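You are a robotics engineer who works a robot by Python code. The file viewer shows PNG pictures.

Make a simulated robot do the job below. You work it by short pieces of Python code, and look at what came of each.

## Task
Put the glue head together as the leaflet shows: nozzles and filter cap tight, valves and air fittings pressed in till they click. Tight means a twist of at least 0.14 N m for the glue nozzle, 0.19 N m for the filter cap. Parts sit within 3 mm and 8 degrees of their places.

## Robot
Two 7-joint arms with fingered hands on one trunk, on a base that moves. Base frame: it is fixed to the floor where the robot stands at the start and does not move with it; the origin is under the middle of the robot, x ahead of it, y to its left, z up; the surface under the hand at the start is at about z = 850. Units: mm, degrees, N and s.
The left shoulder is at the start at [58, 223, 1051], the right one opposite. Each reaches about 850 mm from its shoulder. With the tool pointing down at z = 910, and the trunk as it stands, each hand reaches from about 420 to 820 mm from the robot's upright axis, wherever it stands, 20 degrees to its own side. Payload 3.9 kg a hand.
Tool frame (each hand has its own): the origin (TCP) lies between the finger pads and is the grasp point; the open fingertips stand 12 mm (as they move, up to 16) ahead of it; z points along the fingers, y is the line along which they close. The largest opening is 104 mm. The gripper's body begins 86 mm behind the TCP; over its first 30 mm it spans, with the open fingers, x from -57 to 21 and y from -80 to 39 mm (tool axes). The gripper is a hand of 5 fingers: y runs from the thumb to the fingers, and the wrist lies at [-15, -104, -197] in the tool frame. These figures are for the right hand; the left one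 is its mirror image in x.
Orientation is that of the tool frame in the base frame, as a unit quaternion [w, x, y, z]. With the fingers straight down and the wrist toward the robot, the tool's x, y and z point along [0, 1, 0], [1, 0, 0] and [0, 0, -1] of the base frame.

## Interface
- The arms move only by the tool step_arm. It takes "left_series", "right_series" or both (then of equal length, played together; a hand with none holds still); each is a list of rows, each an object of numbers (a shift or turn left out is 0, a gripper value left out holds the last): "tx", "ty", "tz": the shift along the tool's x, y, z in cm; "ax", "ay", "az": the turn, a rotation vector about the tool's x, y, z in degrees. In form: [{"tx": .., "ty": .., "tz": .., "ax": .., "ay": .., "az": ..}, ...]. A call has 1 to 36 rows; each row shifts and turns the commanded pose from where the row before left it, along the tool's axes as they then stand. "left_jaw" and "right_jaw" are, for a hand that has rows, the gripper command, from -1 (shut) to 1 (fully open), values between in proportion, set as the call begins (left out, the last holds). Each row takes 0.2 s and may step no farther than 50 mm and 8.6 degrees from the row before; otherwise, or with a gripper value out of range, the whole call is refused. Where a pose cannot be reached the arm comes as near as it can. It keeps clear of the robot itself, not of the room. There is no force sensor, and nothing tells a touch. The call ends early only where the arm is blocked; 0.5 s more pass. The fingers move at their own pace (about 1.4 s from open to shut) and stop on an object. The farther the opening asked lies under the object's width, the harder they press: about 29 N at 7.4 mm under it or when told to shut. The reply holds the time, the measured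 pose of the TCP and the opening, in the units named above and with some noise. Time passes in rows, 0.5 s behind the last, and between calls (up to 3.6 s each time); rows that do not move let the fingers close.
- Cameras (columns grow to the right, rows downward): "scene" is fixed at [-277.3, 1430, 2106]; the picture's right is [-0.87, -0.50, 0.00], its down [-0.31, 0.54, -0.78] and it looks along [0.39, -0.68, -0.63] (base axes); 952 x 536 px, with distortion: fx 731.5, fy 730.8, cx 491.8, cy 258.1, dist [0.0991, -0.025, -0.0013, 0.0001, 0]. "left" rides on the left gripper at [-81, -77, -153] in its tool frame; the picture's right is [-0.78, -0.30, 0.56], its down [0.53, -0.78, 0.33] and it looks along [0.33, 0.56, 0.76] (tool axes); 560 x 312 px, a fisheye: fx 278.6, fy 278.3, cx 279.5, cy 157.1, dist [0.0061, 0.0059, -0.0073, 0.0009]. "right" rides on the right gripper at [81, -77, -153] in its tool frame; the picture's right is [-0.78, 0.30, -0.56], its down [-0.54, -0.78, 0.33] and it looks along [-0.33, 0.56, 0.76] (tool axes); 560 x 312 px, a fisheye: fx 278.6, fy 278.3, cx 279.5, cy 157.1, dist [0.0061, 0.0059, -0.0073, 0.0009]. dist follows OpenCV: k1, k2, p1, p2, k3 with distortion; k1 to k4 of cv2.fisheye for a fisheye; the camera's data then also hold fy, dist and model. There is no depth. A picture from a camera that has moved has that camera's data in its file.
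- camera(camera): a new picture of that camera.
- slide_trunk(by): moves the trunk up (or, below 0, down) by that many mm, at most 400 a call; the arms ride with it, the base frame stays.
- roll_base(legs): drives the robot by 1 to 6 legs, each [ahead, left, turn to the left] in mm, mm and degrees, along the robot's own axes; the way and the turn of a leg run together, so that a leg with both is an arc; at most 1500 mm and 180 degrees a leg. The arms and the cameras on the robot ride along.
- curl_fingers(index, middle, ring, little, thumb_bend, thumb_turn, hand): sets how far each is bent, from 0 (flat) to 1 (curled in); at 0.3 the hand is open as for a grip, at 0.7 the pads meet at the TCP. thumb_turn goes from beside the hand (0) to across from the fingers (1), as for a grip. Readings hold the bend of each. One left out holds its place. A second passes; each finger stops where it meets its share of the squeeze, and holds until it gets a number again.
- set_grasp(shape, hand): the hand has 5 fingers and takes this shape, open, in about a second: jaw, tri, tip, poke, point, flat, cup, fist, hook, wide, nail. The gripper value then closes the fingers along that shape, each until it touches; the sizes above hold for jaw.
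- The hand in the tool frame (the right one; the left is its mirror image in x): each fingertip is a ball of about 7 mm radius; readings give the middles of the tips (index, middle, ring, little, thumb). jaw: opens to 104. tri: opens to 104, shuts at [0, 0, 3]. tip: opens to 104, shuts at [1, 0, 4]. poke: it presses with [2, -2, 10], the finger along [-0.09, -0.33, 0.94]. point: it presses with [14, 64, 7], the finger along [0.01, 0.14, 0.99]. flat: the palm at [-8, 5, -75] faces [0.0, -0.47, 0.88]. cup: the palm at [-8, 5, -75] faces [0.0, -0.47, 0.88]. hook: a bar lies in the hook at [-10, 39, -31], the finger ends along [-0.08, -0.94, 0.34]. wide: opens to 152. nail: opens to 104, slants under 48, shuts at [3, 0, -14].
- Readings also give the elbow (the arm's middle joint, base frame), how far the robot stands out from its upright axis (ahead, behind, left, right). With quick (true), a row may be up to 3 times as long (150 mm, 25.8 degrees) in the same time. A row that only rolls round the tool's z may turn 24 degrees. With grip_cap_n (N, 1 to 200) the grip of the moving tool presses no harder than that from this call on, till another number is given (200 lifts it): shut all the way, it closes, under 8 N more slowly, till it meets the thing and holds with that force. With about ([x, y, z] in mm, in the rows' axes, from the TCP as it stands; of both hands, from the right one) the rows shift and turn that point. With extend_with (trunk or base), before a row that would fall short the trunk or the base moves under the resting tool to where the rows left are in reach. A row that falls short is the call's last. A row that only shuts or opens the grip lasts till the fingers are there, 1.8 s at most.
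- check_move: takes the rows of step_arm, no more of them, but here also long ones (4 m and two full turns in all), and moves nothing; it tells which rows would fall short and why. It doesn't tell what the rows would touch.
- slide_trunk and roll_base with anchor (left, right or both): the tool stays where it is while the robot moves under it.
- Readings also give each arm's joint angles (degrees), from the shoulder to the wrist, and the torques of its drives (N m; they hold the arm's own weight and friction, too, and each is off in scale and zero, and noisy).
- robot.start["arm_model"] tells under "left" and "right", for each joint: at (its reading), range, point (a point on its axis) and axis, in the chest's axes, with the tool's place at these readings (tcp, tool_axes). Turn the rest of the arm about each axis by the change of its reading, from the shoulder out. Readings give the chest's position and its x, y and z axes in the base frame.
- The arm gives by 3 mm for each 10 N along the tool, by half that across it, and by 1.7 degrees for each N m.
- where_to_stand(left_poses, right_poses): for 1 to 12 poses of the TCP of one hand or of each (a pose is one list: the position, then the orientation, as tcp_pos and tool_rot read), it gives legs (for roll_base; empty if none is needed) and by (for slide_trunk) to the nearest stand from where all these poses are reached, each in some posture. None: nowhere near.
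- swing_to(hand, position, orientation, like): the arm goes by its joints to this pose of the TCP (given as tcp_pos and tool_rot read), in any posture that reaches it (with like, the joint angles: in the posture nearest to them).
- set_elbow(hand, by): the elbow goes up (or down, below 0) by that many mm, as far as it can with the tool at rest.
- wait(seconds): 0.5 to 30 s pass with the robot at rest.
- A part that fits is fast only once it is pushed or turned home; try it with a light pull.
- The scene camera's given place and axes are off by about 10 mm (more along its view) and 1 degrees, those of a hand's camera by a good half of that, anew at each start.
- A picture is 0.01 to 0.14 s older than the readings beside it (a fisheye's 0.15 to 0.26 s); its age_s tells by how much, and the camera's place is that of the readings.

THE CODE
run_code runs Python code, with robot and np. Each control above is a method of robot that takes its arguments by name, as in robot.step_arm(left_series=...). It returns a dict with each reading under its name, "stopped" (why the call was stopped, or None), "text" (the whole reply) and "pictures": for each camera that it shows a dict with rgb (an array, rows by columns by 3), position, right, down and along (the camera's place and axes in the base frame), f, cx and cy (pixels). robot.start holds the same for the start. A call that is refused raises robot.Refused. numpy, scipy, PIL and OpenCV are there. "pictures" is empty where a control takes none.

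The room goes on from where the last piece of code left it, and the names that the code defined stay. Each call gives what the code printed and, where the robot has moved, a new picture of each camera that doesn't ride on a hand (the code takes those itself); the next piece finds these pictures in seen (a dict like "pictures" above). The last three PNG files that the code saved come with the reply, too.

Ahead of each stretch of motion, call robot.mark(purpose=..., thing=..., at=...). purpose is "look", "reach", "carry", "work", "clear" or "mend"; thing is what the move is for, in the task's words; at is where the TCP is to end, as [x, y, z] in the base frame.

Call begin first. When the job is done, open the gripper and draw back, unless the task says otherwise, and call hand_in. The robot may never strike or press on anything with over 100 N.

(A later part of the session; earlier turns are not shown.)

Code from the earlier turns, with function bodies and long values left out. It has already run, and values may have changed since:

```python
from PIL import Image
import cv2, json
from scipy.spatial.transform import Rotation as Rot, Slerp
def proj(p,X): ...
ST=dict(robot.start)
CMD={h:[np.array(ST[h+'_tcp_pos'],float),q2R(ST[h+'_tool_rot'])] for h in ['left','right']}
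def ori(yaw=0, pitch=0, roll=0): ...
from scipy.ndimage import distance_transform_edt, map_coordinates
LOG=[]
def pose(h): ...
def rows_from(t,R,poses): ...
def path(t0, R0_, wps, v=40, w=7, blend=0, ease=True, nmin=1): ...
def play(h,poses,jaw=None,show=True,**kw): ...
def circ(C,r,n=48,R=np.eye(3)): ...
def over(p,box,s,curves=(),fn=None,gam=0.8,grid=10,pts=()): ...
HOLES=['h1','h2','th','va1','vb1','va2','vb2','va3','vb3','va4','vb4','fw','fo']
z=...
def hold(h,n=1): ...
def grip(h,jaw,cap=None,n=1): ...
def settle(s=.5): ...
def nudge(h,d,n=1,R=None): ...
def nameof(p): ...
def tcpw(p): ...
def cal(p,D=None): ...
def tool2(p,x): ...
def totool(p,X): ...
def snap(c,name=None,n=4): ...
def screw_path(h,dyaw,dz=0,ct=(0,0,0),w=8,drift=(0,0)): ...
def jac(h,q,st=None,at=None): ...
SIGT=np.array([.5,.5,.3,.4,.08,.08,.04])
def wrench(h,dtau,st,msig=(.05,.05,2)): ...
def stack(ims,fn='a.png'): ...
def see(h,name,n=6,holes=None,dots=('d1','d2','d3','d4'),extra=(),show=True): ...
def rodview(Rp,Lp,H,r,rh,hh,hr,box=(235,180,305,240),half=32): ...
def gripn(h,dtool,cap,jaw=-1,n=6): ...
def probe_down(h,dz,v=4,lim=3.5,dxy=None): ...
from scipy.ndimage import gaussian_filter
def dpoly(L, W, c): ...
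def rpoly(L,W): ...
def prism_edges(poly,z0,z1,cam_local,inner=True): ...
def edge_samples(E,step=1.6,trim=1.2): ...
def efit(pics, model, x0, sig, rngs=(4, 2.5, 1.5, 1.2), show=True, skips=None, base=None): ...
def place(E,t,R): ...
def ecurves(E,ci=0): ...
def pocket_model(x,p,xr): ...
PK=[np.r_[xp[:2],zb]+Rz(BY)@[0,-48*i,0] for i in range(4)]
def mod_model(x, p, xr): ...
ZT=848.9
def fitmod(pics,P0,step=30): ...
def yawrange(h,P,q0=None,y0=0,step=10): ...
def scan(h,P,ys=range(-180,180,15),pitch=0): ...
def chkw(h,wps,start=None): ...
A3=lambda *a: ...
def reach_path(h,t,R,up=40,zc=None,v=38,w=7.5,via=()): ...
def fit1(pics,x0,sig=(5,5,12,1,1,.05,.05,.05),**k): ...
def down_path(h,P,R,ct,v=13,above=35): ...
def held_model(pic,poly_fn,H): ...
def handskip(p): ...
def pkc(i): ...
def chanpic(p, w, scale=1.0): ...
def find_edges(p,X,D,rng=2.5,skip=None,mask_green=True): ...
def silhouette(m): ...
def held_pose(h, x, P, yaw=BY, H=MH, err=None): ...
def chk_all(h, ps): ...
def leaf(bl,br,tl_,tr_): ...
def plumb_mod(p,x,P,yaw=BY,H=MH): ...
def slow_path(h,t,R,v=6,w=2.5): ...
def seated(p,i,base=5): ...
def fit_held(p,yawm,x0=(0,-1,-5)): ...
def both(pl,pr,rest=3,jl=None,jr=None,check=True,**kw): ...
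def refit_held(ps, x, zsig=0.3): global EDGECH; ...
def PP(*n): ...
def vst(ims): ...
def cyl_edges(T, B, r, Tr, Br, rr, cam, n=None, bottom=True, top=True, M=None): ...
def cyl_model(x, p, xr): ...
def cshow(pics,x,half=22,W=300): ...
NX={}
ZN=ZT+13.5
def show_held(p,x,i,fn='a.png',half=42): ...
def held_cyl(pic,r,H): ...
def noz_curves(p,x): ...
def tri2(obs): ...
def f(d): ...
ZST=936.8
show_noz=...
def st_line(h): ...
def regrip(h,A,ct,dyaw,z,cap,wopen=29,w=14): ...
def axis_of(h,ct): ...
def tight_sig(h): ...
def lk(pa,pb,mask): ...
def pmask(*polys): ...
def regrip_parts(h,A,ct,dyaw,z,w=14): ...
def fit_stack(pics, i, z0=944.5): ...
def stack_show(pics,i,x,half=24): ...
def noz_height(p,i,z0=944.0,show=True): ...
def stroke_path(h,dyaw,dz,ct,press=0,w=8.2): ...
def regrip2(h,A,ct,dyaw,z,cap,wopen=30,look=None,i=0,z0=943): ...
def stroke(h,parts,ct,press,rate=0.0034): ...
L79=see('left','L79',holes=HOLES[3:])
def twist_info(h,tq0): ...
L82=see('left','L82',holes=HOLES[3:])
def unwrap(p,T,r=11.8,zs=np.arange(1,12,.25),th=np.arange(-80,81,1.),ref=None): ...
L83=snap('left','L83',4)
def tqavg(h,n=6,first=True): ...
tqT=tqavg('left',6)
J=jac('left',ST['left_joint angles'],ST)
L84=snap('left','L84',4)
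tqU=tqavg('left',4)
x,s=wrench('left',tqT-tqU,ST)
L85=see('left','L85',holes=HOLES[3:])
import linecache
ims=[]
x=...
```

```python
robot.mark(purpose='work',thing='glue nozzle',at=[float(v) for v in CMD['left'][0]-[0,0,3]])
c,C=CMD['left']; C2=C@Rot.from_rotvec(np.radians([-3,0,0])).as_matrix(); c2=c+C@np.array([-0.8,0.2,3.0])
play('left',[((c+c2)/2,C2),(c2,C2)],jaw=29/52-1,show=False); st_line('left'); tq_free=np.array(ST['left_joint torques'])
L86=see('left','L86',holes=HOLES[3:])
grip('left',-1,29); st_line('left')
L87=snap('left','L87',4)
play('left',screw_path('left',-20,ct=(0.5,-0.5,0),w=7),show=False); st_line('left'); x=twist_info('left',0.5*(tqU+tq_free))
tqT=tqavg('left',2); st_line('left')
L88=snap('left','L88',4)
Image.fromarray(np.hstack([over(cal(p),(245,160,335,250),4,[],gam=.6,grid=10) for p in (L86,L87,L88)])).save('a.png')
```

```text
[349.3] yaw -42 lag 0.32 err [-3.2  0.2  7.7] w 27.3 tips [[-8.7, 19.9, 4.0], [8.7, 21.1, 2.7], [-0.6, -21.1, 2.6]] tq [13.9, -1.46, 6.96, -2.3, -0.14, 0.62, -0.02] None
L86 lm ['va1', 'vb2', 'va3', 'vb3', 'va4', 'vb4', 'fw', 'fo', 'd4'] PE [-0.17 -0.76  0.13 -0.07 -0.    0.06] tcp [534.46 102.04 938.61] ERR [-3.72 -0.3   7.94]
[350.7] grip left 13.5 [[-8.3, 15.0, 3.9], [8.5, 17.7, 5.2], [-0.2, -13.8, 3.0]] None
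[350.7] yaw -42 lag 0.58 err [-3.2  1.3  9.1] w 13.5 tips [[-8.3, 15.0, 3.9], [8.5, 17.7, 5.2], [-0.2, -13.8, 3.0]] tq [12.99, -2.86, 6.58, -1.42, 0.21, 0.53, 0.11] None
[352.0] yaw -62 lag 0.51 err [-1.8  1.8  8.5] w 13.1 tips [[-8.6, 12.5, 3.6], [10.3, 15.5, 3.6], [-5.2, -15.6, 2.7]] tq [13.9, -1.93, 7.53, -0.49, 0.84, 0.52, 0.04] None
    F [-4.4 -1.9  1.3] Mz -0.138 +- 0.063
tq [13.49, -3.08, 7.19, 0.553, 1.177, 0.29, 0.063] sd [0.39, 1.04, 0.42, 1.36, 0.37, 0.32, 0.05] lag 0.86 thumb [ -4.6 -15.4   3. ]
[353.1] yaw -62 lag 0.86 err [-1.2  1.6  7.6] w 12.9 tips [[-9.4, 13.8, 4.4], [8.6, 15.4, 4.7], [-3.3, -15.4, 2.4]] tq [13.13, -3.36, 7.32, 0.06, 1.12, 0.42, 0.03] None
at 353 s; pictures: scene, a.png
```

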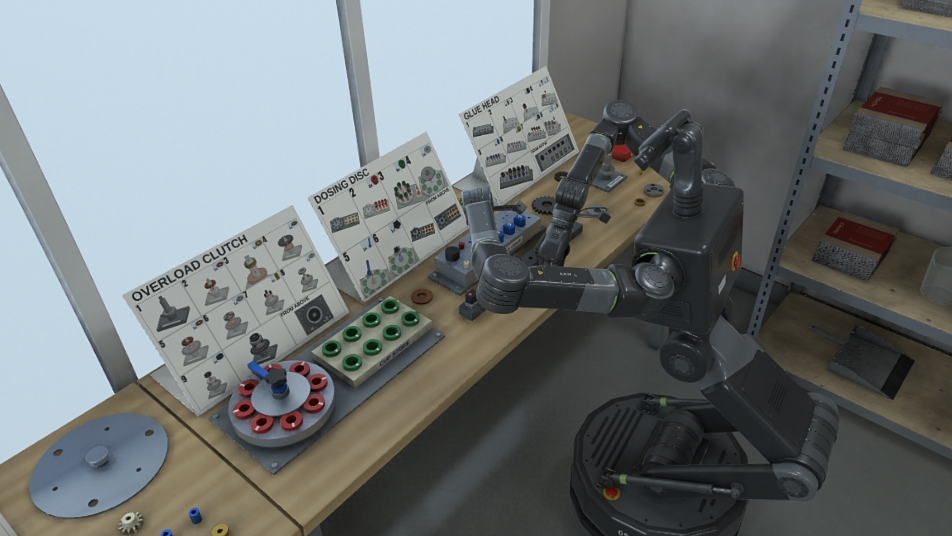

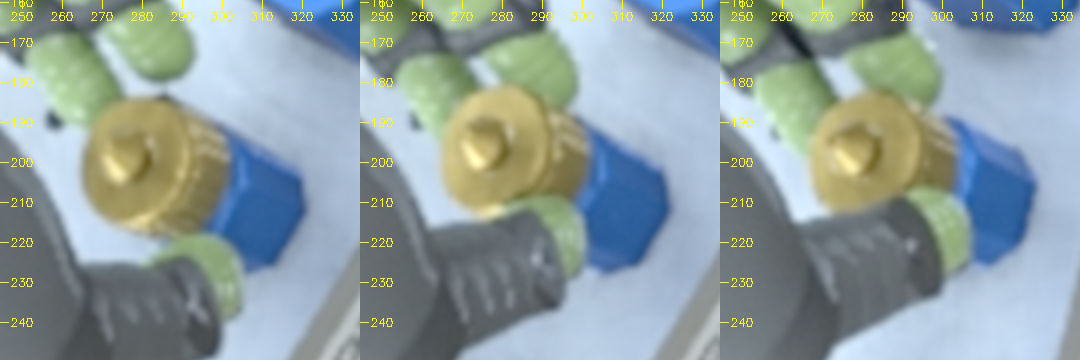

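```python
TL=[np.array(s['left_joint torques']) for s in LOG[-3:]]; print([t.tolist() for t in TL])
robot.mark(purpose='clear',thing='glue nozzle',at=[float(v) for v in CMD['left'][0]+[0,0,50]])
play('left',hold('left',1),jaw=39/52-1,show=False); st_line('left')
tqU=tqavg('left',2)
for t in TL: print(wrench('left',t-tqU,ST)[0])
print(wrench('left',np.mean(TL,0)-tqU,ST)); print(wrench('left',np.mean(TL,0)-tqU,ST,msig=(.15,.15,2)))
L89=see('left','L89',holes=HOLES[3:]); noz_height(L89,0,941.3)
print(jac('left',ST['left_joint angles'],ST).round(3))
Image.fromarray(np.hstack([over(cal(p),(255,170,325,240),8,[],gam=.6,grid=10) for p in (L88,L89)])).save('a.png')
```

```text
[[13.9, -1.93, 7.53, -0.49, 0.84, 0.52, 0.04], [13.44, -3.95, 6.72, 2.09, 1.57, -0.07, 0.12], [13.13, -3.36, 7.32, 0.06, 1.12, 0.42, 0.03]]
[354.9] yaw -62 lag 0.38 err [-2.7  1.2  7.3] w 38.4 tips [[-9.5, 26.0, 3.7], [9.8, 26.0, 4.1], [0.3, -28.2, 3.2]] tq [14.59, -0.76, 6.81, -1.76, 0.2, 0.76, -0.06] None
tq [14.627, -1.033, 7.067, -1.883, 0.227, 0.75, -0.033] sd [0.04, 0.26, 0.28, 0.14, 0.03, 0.03, 0.03] lag 0.38 thumb [  0.3 -28.2   3.2]
[-3.18 -1.25  0.25  0.    0.   -0.06]
[-7.72 -2.87 -1.53  0.02 -0.01 -0.14]
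[-4.17 -2.81 -1.1   0.01  0.01 -0.15]
(array([-5.02, -2.31, -0.8 ,  0.01, -0.  , -0.11]), array([0.49, 0.59, 0.7 , 0.05, 0.05, 0.06]))
(array([-5.02, -2.53, -0.74,  0.07, -0.  , -0.1 ]), array([0.79, 0.74, 0.71, 0.13, 0.14, 0.1 ]))
L89 lm ['vb1', 'va3', 'vb3', 'va4', 'vb4', 'fw', 'fo', 'd4'] PE [ 0.07 -2.06  0.08 -0.07  0.04  0.04] tcp [534.85 101.83 938.67] ERR [-3.09 -0.54  7.99]
L89 yaw -62 module [-0.59  0.38] -9.3 66 nozzle top, side [941.09   0.  ] 41
[[ 0.11 -0.    0.48 -0.   -1.   -0.  ]
 [ 0.11  0.41  0.04 -0.34 -0.    0.94]
 [ 0.05 -0.19  0.41 -0.67 -0.7  -0.25]
 [-0.36 -0.2  -0.1   0.18  0.17 -0.97]
 [-0.15 -0.12  0.03 -0.61  0.79  0.02]
 [ 0.13 -0.14  0.11 -0.78 -0.61  0.13]
 [-0.03 -0.03  0.01 -0.31  0.56  0.77]]
at 356 s; pictures: scene, a.png
```

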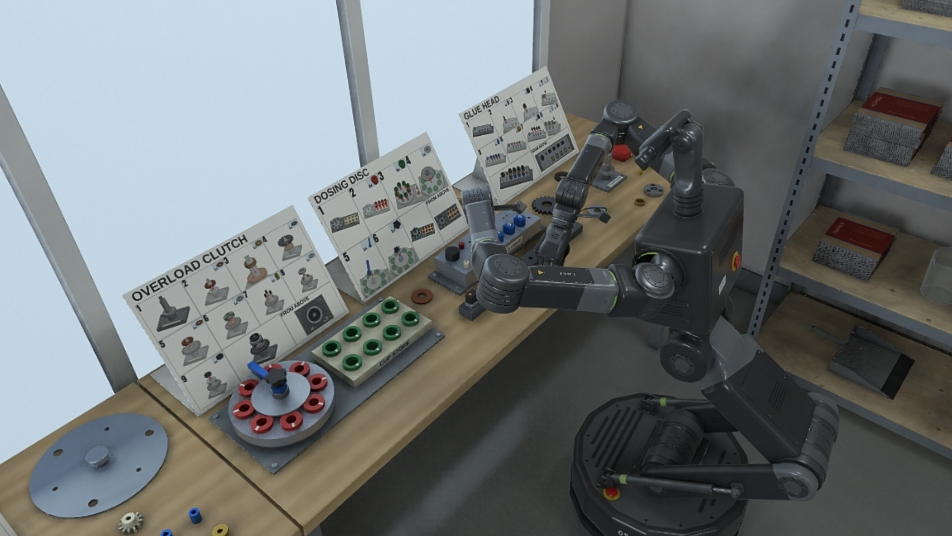

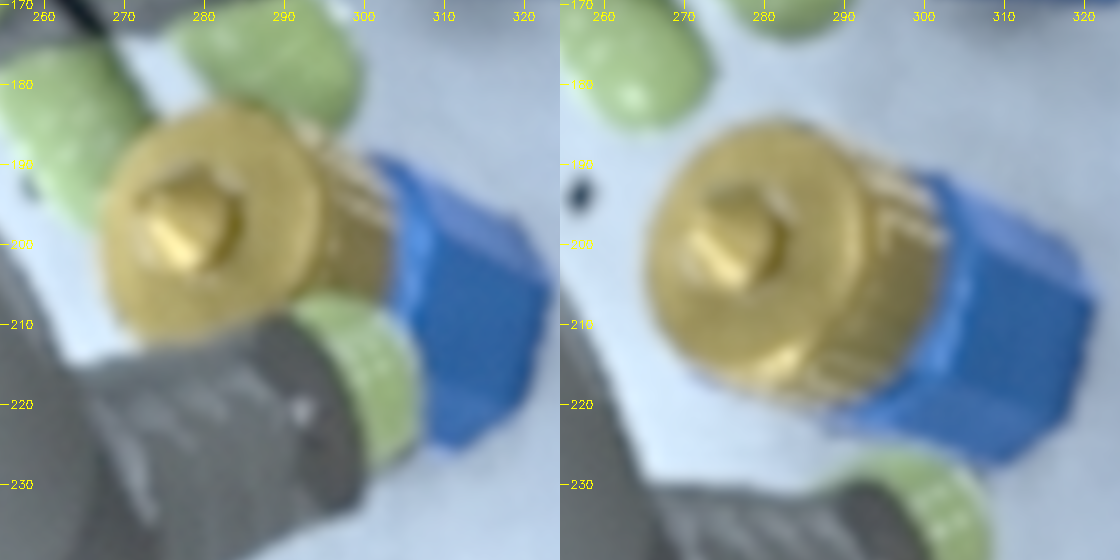

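```python
def noz_fit(p,i,z0=941.2):
    x0=totool(p,np.r_[PK[i][:2]+[-.5,0],z0]); t,R=tcpw(p)
    x,n=efit([p],cyl_model,np.r_[PK[i][:2]+[-.5,0],z0,z0-12.2,11.85],[1.5,1.5,.05,.05,.05],rngs=(2.5,1.5,1.2),show=False); return x,n
def unwrapw(p,T,th,r=11.7,zs=np.arange(2,11.5,.25)):
    q=cal(p); TH=np.radians(th)
    X=np.stack([T[0]+r*np.cos(TH)[None]+0*zs[:,None],T[1]+r*np.sin(TH)[None]+0*zs[:,None],T[2]-zs[:,None]+0*TH[None]],-1)
    uv=proj(q,X.reshape(-1,3)); g=p['rgbf'][...,:2].mean(2); return map_coordinates(g,[uv[:,1],uv[:,0]],order=3).reshape(len(zs),len(th))
L90=see('left','L90',n=16,holes=HOLES[3:],show=False)
th=np.arange(-260,-80,1.); ims=[]
for p in (L79,L82,L85,L86,L89,L90):
    x,n=noz_fit(p,0); U=unwrapw(p,x[:3],th); q=cal(p); a0=np.degrees(np.arctan2(*(q['position']-x[:3])[[1,0]])); a0=a0-360*(a0>0)
    Uh=U-gaussian_filter(U,(0,5)); Uh[:,np.abs(th-a0)>55]=0; pr=Uh[8:].mean(0)
    print(nameof(p),x[:2]-PK[0][:2],n,round(a0),[(N,round(abs(z:=(pr*np.exp(1j*N*np.radians(th+160))).sum())),round(np.degrees(np.angle(z))/N,1)) for N in (20,22,24,26,28)])
    ims.append(cv2.resize(np.clip(128+Uh*22,0,255).astype(np.uint8),None,fx=6,fy=4)[...,None].repeat(3,2))
Image.fromarray(vst(ims)).save('a.png')
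```

```text
L79 [-0.24 -0.17] 46 -141 [(20, 49, np.float64(-2.1)), (22, 39, np.float64(0.1)), (24, 16, np.float64(5.5)), (26, 21, np.float64(-6.9)), (28, 10, np.float64(5.6))]
L82 [-0.8   0.56] 50 -159 [(20, 40, np.float64(0.7)), (22, 31, np.float64(0.4)), (24, 12, np.float64(6.6)), (26, 24, np.float64(6.5)), (28, 3, np.float64(5.8))]
L85 [-0.69 -0.14] 41 -177 [(20, 71, np.float64(-4.2)), (22, 86, np.float64(-3.2)), (24, 16, np.float64(-0.9)), (26, 48, np.float64(1.1)), (28, 16, np.float64(-0.8))]
L86 [-0.74 -0.63] 39 -180 [(20, 108, np.float64(-6.2)), (22, 112, np.float64(-5.8)), (24, 32, np.float64(-1.8)), (26, 77, np.float64(-1.4)), (28, 16, np.float64(-1.4))]
L89 [-0.7   0.43] 43 -200 [(20, 75, np.float64(0.1)), (22, 147, np.float64(-2.3)), (24, 21, np.float64(-3.4)), (26, 81, np.float64(-0.8)), (28, 31, np.float64(-2.0))]
L90 [-0.69  0.44] 43 -200 [(20, 77, np.float64(0.0)), (22, 145, np.float64(-2.2)), (24, 20, np.float64(-3.3)), (26, 82, np.float64(-0.7)), (28, 32, np.float64(-2.0))]
at 356 s; pictures: a.png
```

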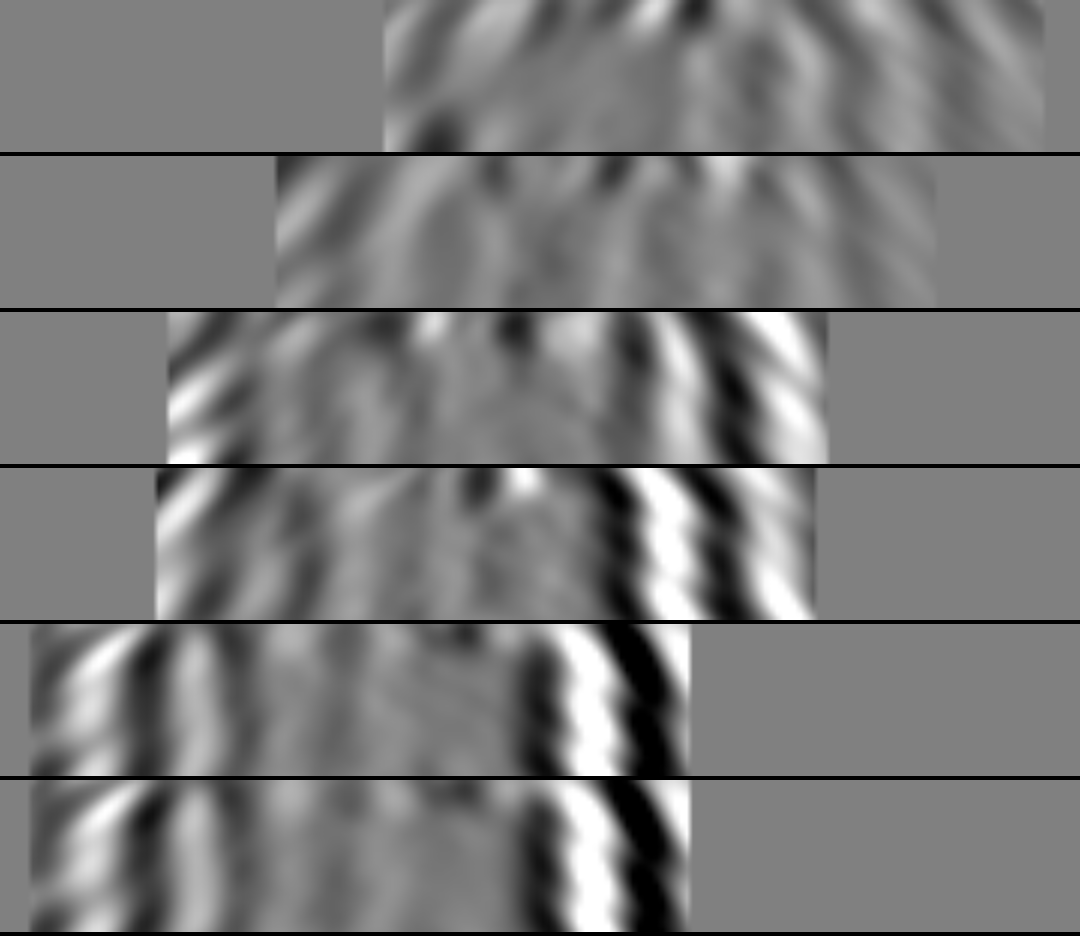

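```python
xnr=np.array([-0.5,1.0,-0.5,0,0])
Rr=ori(170); tr=np.r_[PK[3][:2],ZST+12.6+6]-Rr@np.array([xnr[0],xnr[1],0])-np.array([-2,-2,0.3])
c,C=CMD['right']
pr=path(c,C,[(c+[0,0,28],C)],v=14,ease=False); pr[0]=(c+(pr[0][0]-c)*.5,C)
pr+=path(*pr[-1],[(np.array([360,40,950.]),ori(100)),(np.array([440,-50,975.]),ori(135)),(np.r_[tr[:2]+[-8,-5],972],ori(167)),(tr,Rr)],v=22,w=6,blend=1.2)
c,C=CMD['left']; Rl=ori(-70); tl=np.r_[NX['n2'][:2],ZN+26]-Rl@np.array([0,-0.5,0])-np.array([-1,-1,6])
pl=path(c,C,[(c+[0,0,38],C)],v=14,ease=False); pl[0]=(c+(pl[0][0]-c)*.5,C)
pl+=path(*pl[-1],[(np.array([490,170,975.]),ori(-68)),(np.array([400,190,970.]),Rl),(np.r_[tl[:2],935],Rl),(tl,Rl)],v=17,w=6,blend=1.5)
print(len(pl),len(pr))
robot.mark(purpose='carry',thing='glue nozzle',at=[float(v) for v in tr])
if both(pl,pr):
    R54=see('right','R54',holes=HOLES[3:]); L91=snap('left','L91',6)
    xn2,_=efit([L91],cyl_model,list(NX['n2'][:2])+[ZT+13,ZT+.6,11.85],[4,4,.2,.2,.1],rngs=(4,3,2,1.5)); print(totool(L91,np.r_[xn2[:2],ZN]))
    m,ends=held_cyl(R54,11.85,12.2); xnr,n=efit([R54],m,xnr,[2,2,.3,.1,.1],rngs=(2.5,1.5,1.2)); print(ST['right_fingertips'])
    show_noz(R54,xnr,3)
    Image.fromarray(cshow([L91],xn2,W=400)).save('b.png')
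    Image.fromarray(np.hstack([L91['rgb'],R54['rgb']])).save('c.png')
```

```text
23 19
[361.2] left tcp [361.9 126.8 889.1] ypr [-69.72   0.13   0.09] err [-2.9  -0.93  6.7 ] rerr [-0.09 -0.13  0.28] w 38.4 stopped None
    q [123.0, 62.9, -107.2, 134.7, 99.6, -48.3, 0.1] tq [9.25, -1.9, 5.64, -1.23, 0.15, 0.68, -0.05]
[361.2] right tcp [513.9 -39.4 957.2] ypr [170.18  -0.1    0.24] err [-1.81 -1.07  2.1 ] rerr [-0.25 -0.06  0.18] w 15.2 stopped None
    q [115.6, 3.7, -102.7, 45.5, 139.8, -115.1, -122.0] tq [19.83, 1.23, 4.63, -1.76, 0.8, -0.49, 0.05]
R54 lm ['va4', 'vb4', 'fw', 'fo'] PE [-1.25  0.37 -1.84 -0.    0.02 -0.03] tcp [514.03 -40.62 955.83] ERR [-1.68 -2.29  0.73]
fit [364.14 129.14 861.99 849.42  11.85] n 57 inl 40
[ 3.71 -0.96 27.49]
fit [-1.19  0.56 -0.52  0.    0.01] n 22 inl 15
[[8.9, 12.4, 3.9], [-9.2, 14.4, 4.1], [-24.9, -4.0, -66.4], [-36.6, -6.7, -69.3], [-0.9, -16.0, 3.0]]
bottom - stud top [0.89 0.25 6.25]
at 361 s; pictures: scene, a.png, b.png, c.png
```

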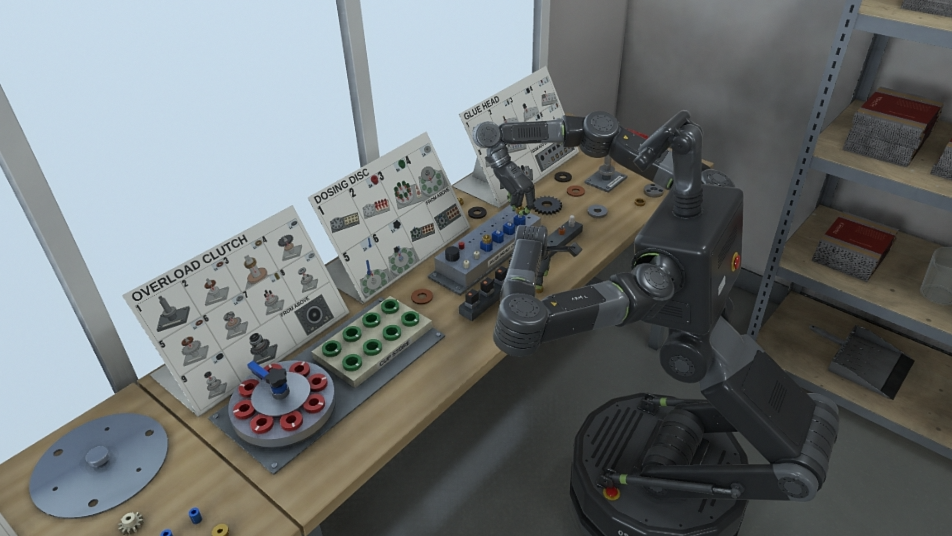

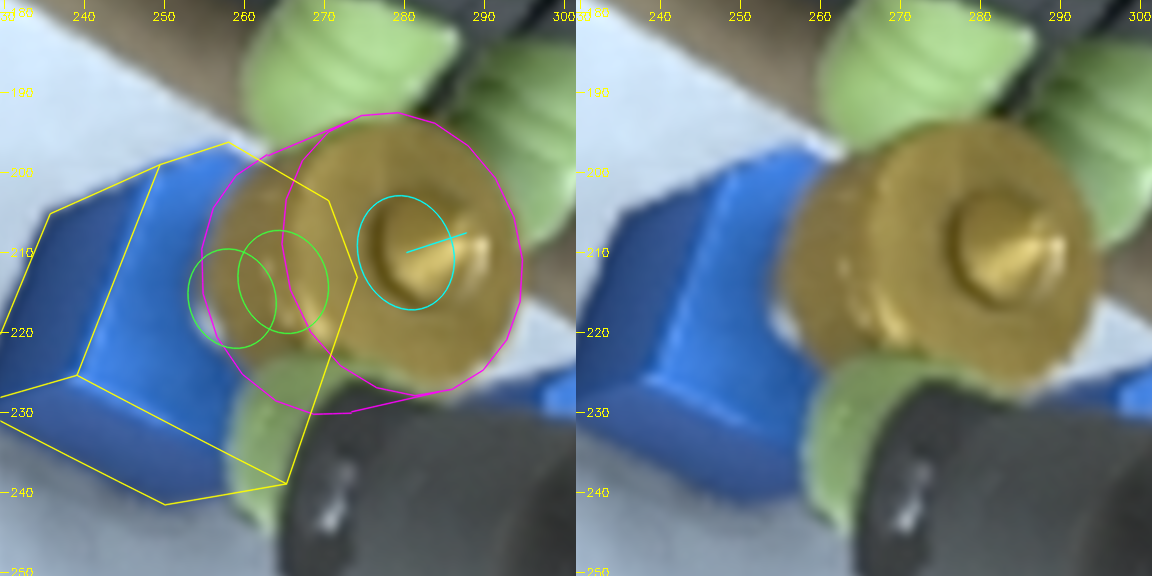

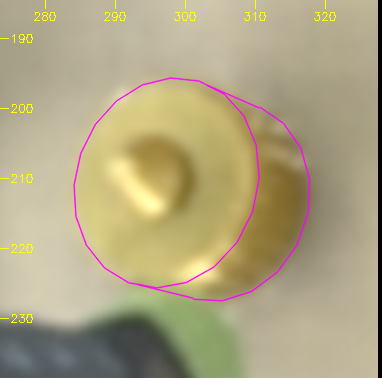

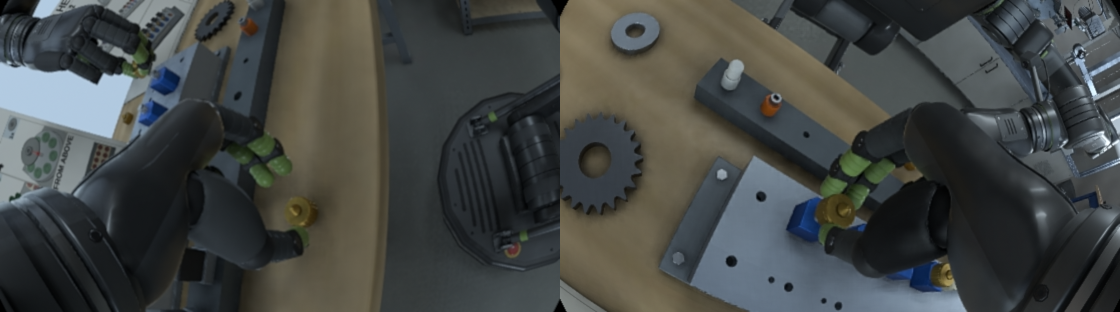

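```python
c,C=CMD['right']; pr=path(c,C,[(c+[-1.1,.1,-2.5],C),(c+[-1.1,.1,-9.5],C)],v=2.6)
c,C=CMD['left']; d=C@np.array([3.8,-0.4,27.3]); pl=path(c,C,[(c+d*[1,1,.4],C),(c+d,C)],v=9,blend=.5)
robot.mark(purpose='carry',thing='glue nozzle',at=[float(v) for v in CMD['right'][0]-[0,0,15]])
tq00=np.array(ST['right_joint torques'])
both(pl,pr,rest=1,check=False); print(wrench('right',np.array(ST['right_joint torques'])-tq00,ST)[0])
ok=probe_down('right',5.2,v=2.2,lim=2.5)
print(wrench('right',np.array(ST['right_joint torques'])-tq00,ST)[0],ST['right_fingertips'])
R55=see('right','R55',holes=HOLES[3:]); show_noz(R55,xnr,3); noz_height(R55,3)
L92=snap('left','L92',6); xn2,_=efit([L92],cyl_model,list(xn2[:2])+[ZT+13,ZT+.6,11.85],[4,4,.2,.2,.1],rngs=(4,3,2,1.5)); print(totool(L92,np.r_[xn2[:2],ZT]))
Image.fromarray(cshow([L92],xn2,W=500,half=30)).save('b.png')
```

```text
[363.4] left tcp [365.5 128.5 862.1] ypr [-69.72   0.13   0.09] err [-2.74 -0.9   7.  ] rerr [-0.09 -0.13  0.28] w 39.3 stopped None
    q [122.1, 62.4, -111.6, 134.6, 95.5, -44.6, 0.3] tq [8.88, -2.84, 5.37, -0.8, 0.05, 0.52, 0.0]
[363.4] right tcp [512.8 -38.8 946. ] ypr [170.18  -0.1    0.24] err [-1.81 -0.57  0.4 ] rerr [-0.25 -0.06  0.18] w 15.4 stopped None
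    q [115.3, 4.3, -102.5, 47.0, 139.4, -114.1, -121.6] tq [19.58, 1.12, 4.21, -1.91, 0.76, -0.43, 0.04]
[ 0.02 -0.   -0.87  0.    0.   -0.  ]
[364.4] down 5.2 F [ 0.54  0.36 -4.08] derr [-0.96  0.04  2.5 ] w 15.5
[ 0.56  0.36 -4.95 -0.02 -0.   -0.04] [[8.3, 13.5, 4.1], [-9.2, 14.4, 4.1], [-24.9, -4.0, -66.4], [-36.6, -6.7, -69.3], [-0.9, -16.0, 3.0]]
R55 lm ['vb4', 'fw', 'fo'] PE [-0.11 -0.96  0.2  -0.01  0.01 -0.  ] tcp [512.74 -40.8  943.43] ERR [-1.87 -2.57  3.03]
bottom - stud top [-0.42  0.06 -6.15]
R55 yaw 170 module [ 0.6  -0.69] -8.8 67 nozzle top, side [945.66   0.24] 19
fit [364.46 129.04 861.99 849.42  11.84] n 70 inl 56
[ 0.16 -1.02 13.64]
at 364 s; pictures: scene, a.png, b.png
```

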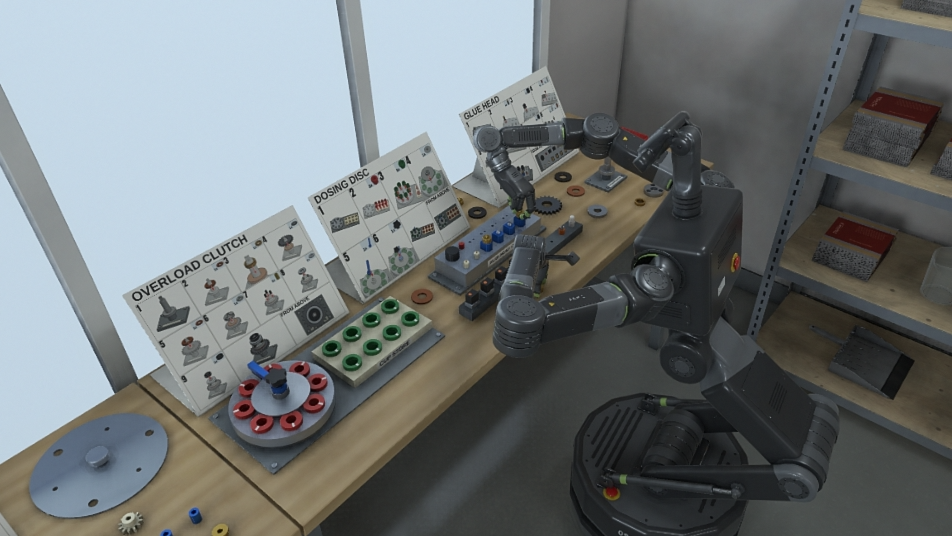

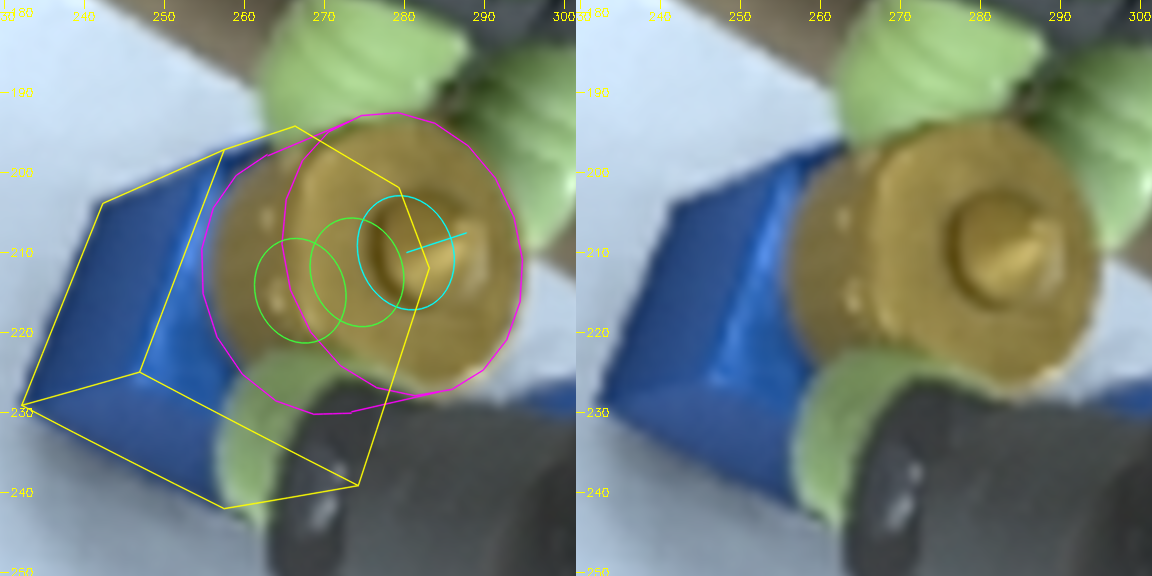

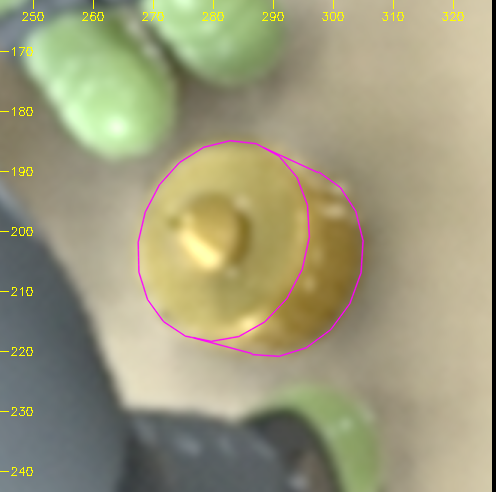

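```python
ctr=(-0.8,0.3,0)
for a in (280,265,250):
    ps=stroke_path('right',-a,-a*0.0034,ctr,press=1.0); k=2; r=robot.check_move(right_series=rows_from(*CMD['right'],ps[1::2]+[ps[-1]]))
    print(a,r['text'][:200])
    if r['text'].startswith('every'): break
AXR=axis_of('right',ctr); print(AXR)
robot.mark(purpose='work',thing='glue nozzle',at=[float(v) for v in ps[-1][0]])
if r['text'].startswith('every'):
    SA=a; play('right',ps,show=False); st_line('right'); print(ST['right_joint angles'])
    R56=see('right','R56',holes=HOLES[3:]); noz_height(R56,3); show_noz(R56,xnr,3); Image.fromarray(R56['rgb']).save('b.png')
```

```text
280 every row is in reach
right fingertips at the last pose, as now bent (base frame): [[517.0, -54.0, 935.0], [500.0, -49.0, 936.0], [491.0, -27.0, 1005.0], [481.0, -21.0, 1009.0], [518.0, -23.0, 936.0]]
[514.45 -37.39 940.4 ]
[372.1] yaw -110 lag 0.42 err [-1.2 -2.2  3.7] w 15.9 tips [[7.1, 12.0, 2.6], [-9.2, 14.4, 4.1], [-1.5, -15.9, 2.3]] tq [17.06, 3.16, 3.36, -3.18, -0.23, -0.34, 0.08] None
[126.5, -4.8, -117.2, 62.0, 118.2, -115.4, 164.9]
R56 lm ['va3', 'vb3', 'va4', 'vb4', 'fw', 'fo'] PE [ 0.04 -0.09 -0.68  0.01  0.02  0.12] tcp [514.09 -39.8  941.78] ERR [-1.21 -2.42  3.33]
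R56 yaw -109 module [1.02 0.84] -10.0 60 nozzle top, side [945.46   0.31] 20
bottom - stud top [ 0.04 -0.31 -7.8 ]
at 372 s; pictures: scene, a.png, b.png
```

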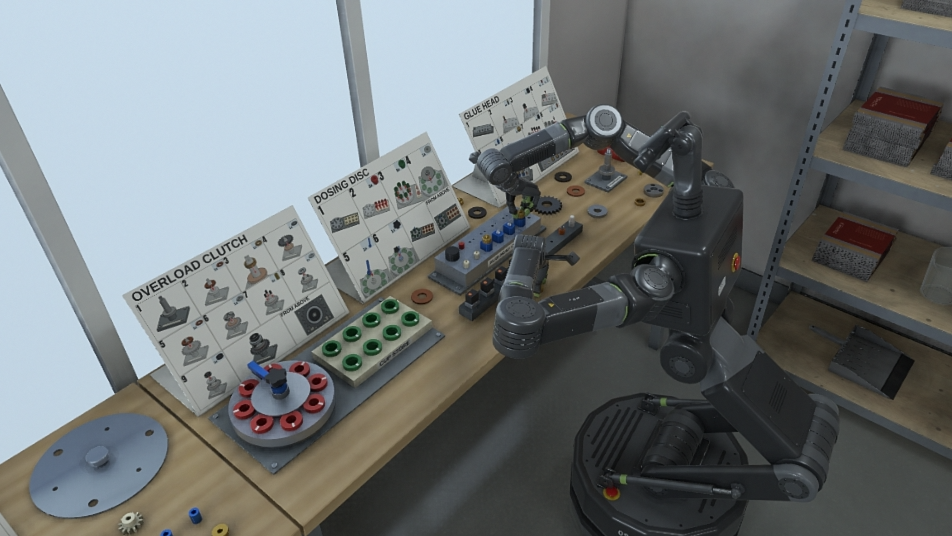

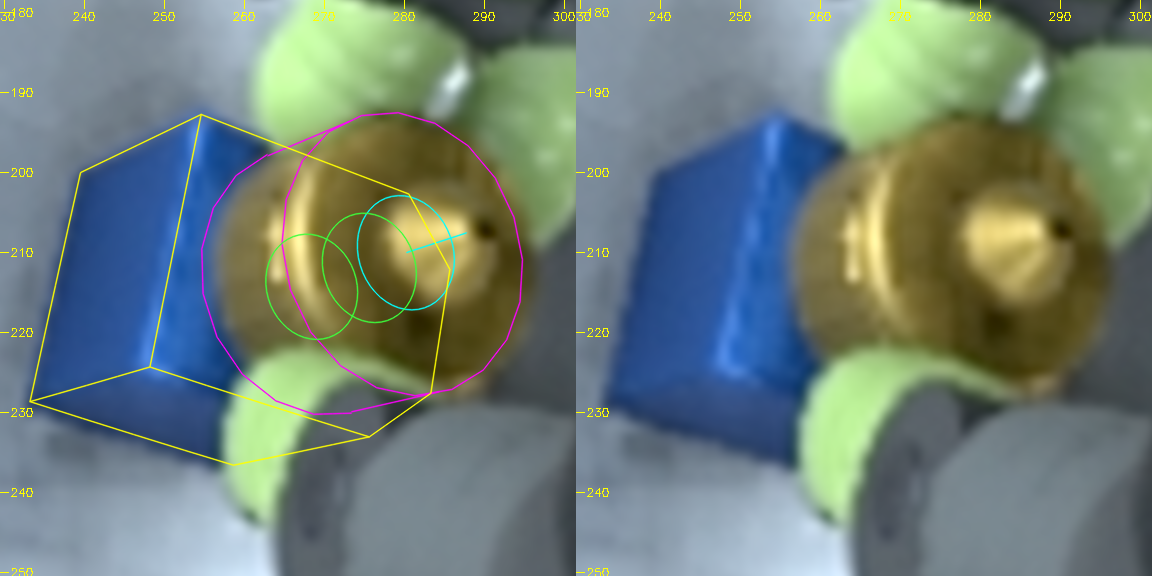

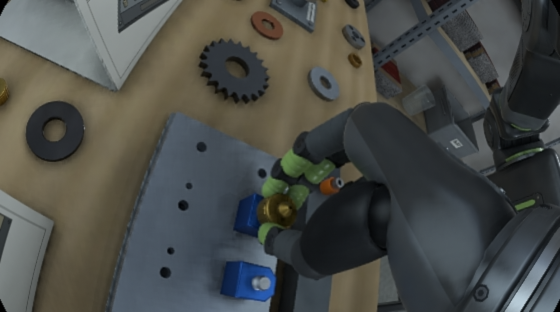

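```python
AXR=np.array([514.5,-37.5,0]); ctr=(0,-0.6,0)
pre,ps=regrip_parts('right',AXR,ctr,280,941.6)
play('right',hold('right',1)+pre,jaw=30/52-1,show=False); st_line('right')
R57=see('right','R57',holes=HOLES[3:]); noz_height(R57,3,943.3)
play('right',ps+[ps[-1]],show=False); st_line('right')
R58=see('right','R58',holes=HOLES[3:]); noz_height(R58,3,943.3)
x=fit_stack([R57,R58],3,943.3); stack_show([R57,R58],3,x)
```

```text
[374.1] yaw -110 lag 0.55 err [-1.3 -2.1  3. ] w 31.7 tips [[8.0, 21.7, 4.2], [-8.1, 22.0, 2.5], [0.0, -22.1, 2.9]] tq [17.29, 2.91, 3.84, -3.52, -0.1, -0.74, 0.05] None
R57 lm ['va3', 'vb3', 'va4', 'vb4', 'fw', 'fo'] PE [ 1.14 -0.86 -0.44 -0.02  0.03  0.03] tcp [513.73 -40.14 943.58] ERR [-0.77 -2.64  1.98]
R57 yaw -109 module [0.55 0.43] -9.0 55 nozzle top, side [945.08   0.07] 42
[379.1] yaw 170 lag 0.76 err [-1.  -1.5  2.5] w 31.9 tips [[8.0, 21.7, 4.2], [-8.1, 22.0, 2.5], [0.0, -22.1, 2.9]] tq [19.64, 0.85, 4.71, -1.1, 0.69, -0.27, 0.05] None
R58 lm ['vb4', 'fw', 'fo'] PE [-1.16 -1.03  0.19 -0.01  0.01 -0.  ] tcp [512.33 -40.02 944.08] ERR [-1.58 -2.63  2.48]
R58 yaw 171 module [ 0.44 -0.48] -10.1 64 nozzle top, side [944.98  -0.06] 43
fit [512.97 -39.67 945.42 932.68  11.76] n 115 inl 77
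module shifts [[0.53, 0.4], [0.43, -0.48]] nozzle off [ 0.16 -0.  ]
at 379 s; pictures: scene, a.png
```

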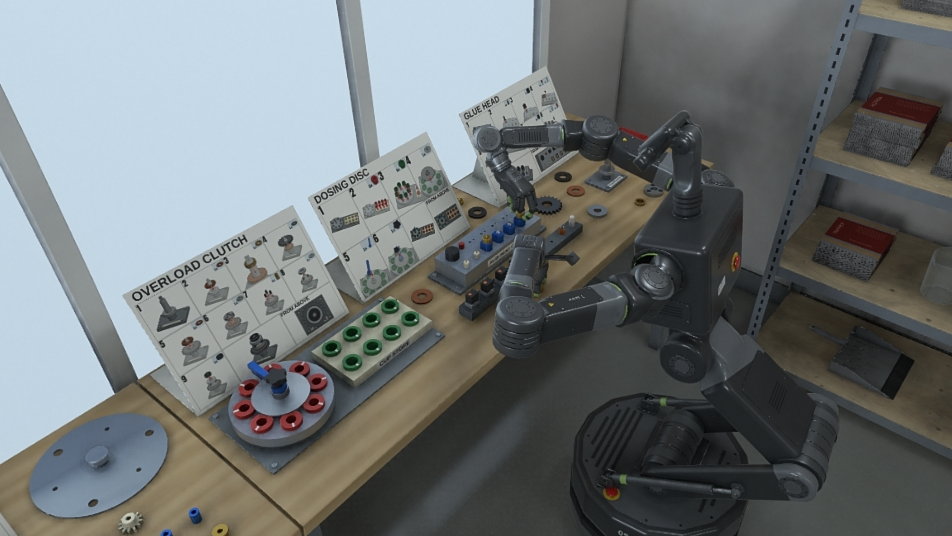

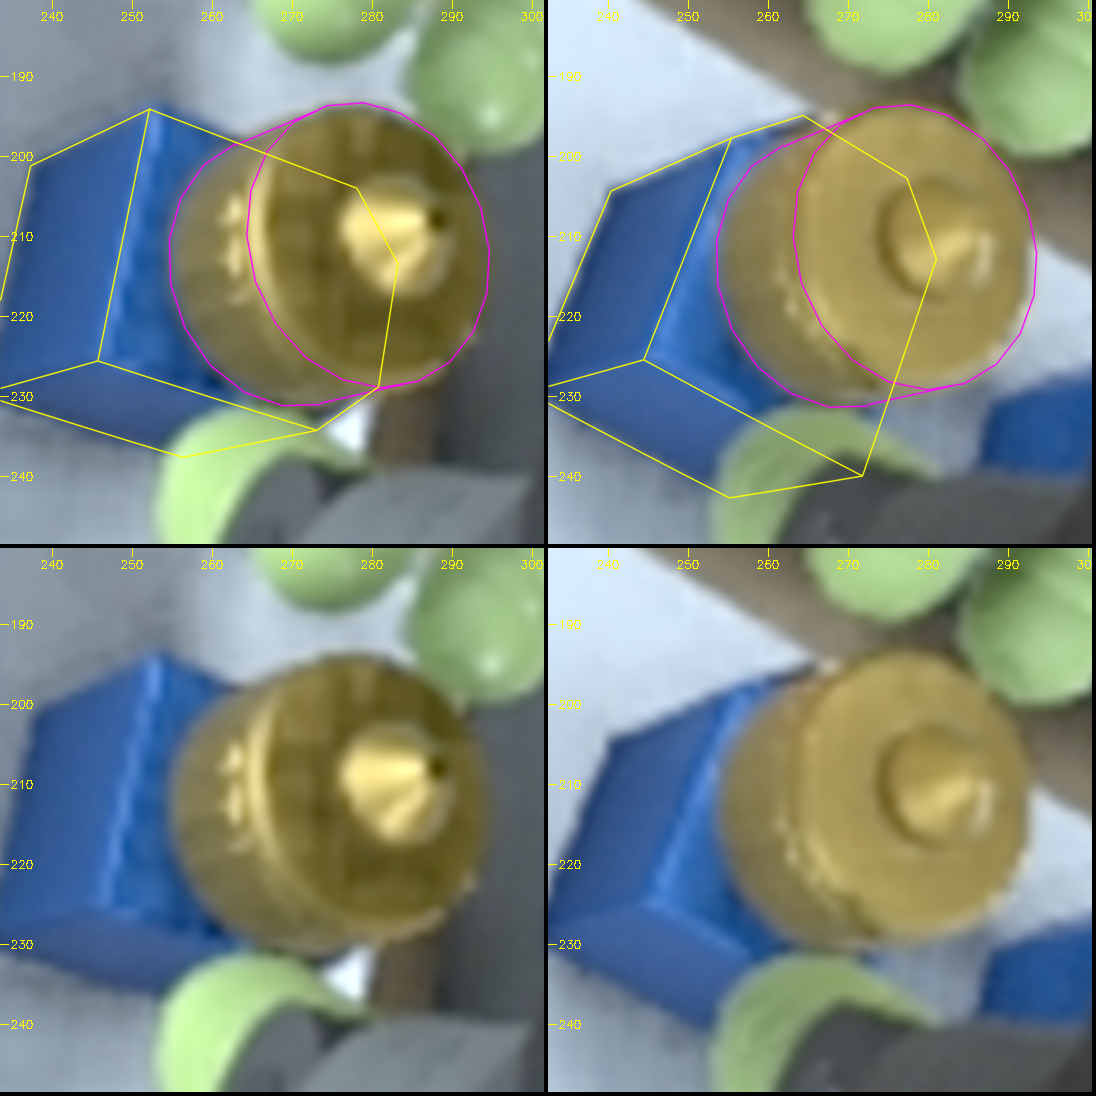

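```python
grip('right',-1,15)
play('right',stroke_path('right',-280,-1.1,ctr,press=2.0),show=False); st_line('right')
pre,ps=regrip_parts('right',AXR,ctr,280,940.6)
play('right',hold('right',1)+pre+ps+[ps[-1]],jaw=30/52-1,show=False); st_line('right')
R59=see('right','R59',holes=HOLES[3:]); noz_height(R59,3,944)
Image.fromarray(np.hstack([over(cal(p),(230,180,300,245),8,[],gam=.6,grid=10) for p in (R58,R59)])).save('a.png')
```

```text
[380.3] grip right 19.5 [[8.6, 14.5, 3.0], [-8.6, 14.8, 2.5], [-0.4, -16.1, 1.8]] None
[388.0] yaw -110 lag 1.00 err [-0.8 -1.8  4. ] w 17.3 tips [[8.3, 13.3, 2.9], [-8.5, 14.1, 2.1], [-0.4, -16.1, 1.8]] tq [18.23, 3.78, 3.96, -3.19, -0.12, -0.75, 0.02] None
[394.6] yaw 170 lag 0.83 err [-0.5 -2.4  4.2] w 32.0 tips [[9.1, 21.5, 4.0], [-8.8, 22.6, 2.9], [-0.1, -23.6, 2.8]] tq [19.26, 1.48, 4.48, -1.57, 0.69, -0.31, 0.11] None
R59 lm ['vb4', 'fw', 'fo'] PE [-0.86 -0.47 -0.48 -0.01  0.01 -0.02] tcp [512.67 -40.42 944.06] ERR [-1.24 -3.03  3.46]
R59 yaw 171 module [ 0.61 -0.54] -9.1 57 nozzle top, side [943.91  -0.13] 40
at 395 s; pictures: scene, a.png
```

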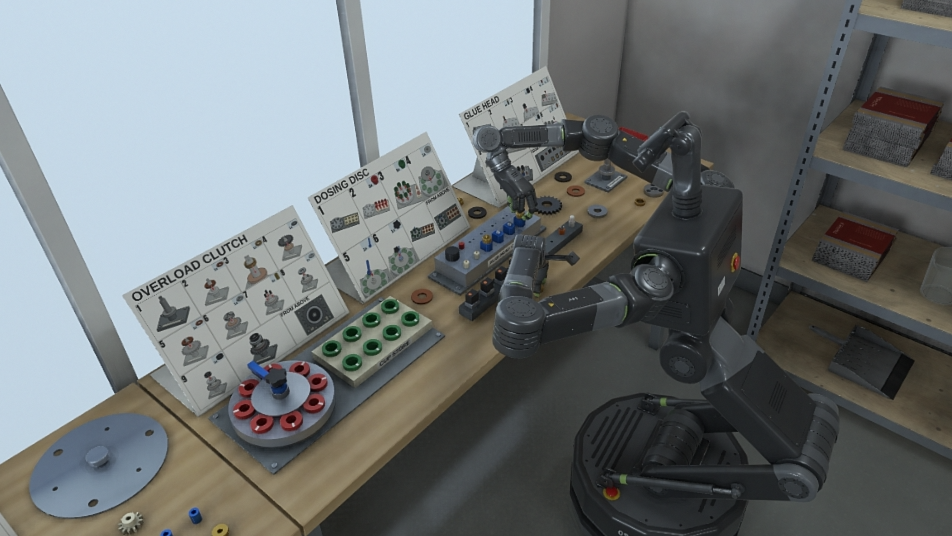

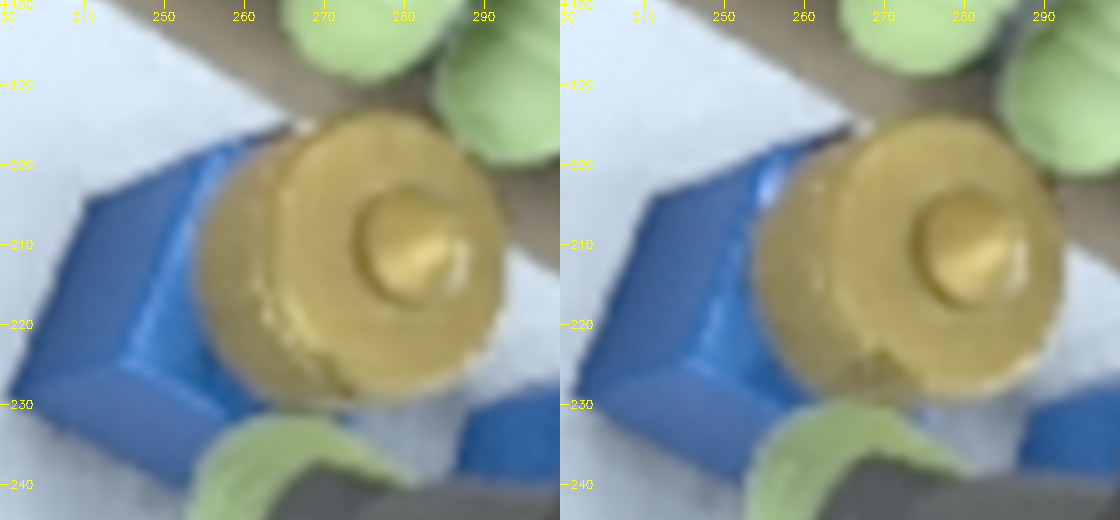

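```python
play('right',nudge('right',[0,0,-1.2],1),show=False); grip('right',-1,15)
play('right',stroke_path('right',-280,-1.1,ctr,press=1.0),show=False); st_line('right')
pre,ps=regrip_parts('right',AXR,ctr,280,937.6)
play('right',hold('right',1)+pre+ps+[ps[-1]],jaw=30/52-1,show=False); st_line('right')
R60=see('right','R60',holes=HOLES[3:]); noz_height(R60,3,943)
Image.fromarray(np.hstack([over(cal(p),(230,180,300,245),8,[],gam=.6,grid=10) for p in (R59,R60)])).save('a.png')
```

```text
[396.7] grip right 17.9 [[8.7, 14.6, 4.1], [-9.1, 14.9, 3.6], [0.0, -16.0, 2.4]] None
[405.1] yaw -110 lag 0.89 err [-0.5 -3.6  3.7] w 16.9 tips [[8.9, 13.0, 3.2], [-10.1, 14.1, 2.9], [0.0, -16.0, 2.4]] tq [17.94, 4.08, 3.48, -2.86, -0.2, -1.01, 0.09] None
[411.8] yaw 170 lag 0.83 err [-0.1 -2.5  4.5] w 31.7 tips [[8.3, 21.8, 4.2], [-9.0, 22.0, 3.3], [1.0, -22.7, 3.8]] tq [19.37, 0.83, 4.35, -1.37, 0.75, -0.5, 0.03] None
R60 lm ['vb4', 'fw', 'fo'] PE [-0.74 -0.23 -0.34  0.   -0.02  0.09] tcp [512.9  -41.04 941.59] ERR [-1.01 -3.65  3.99]
R60 yaw 171 module [ 0.66 -0.42] -9.0 53 nozzle top, side [942.99  -0.26] 34
at 412 s; pictures: scene, a.png
```

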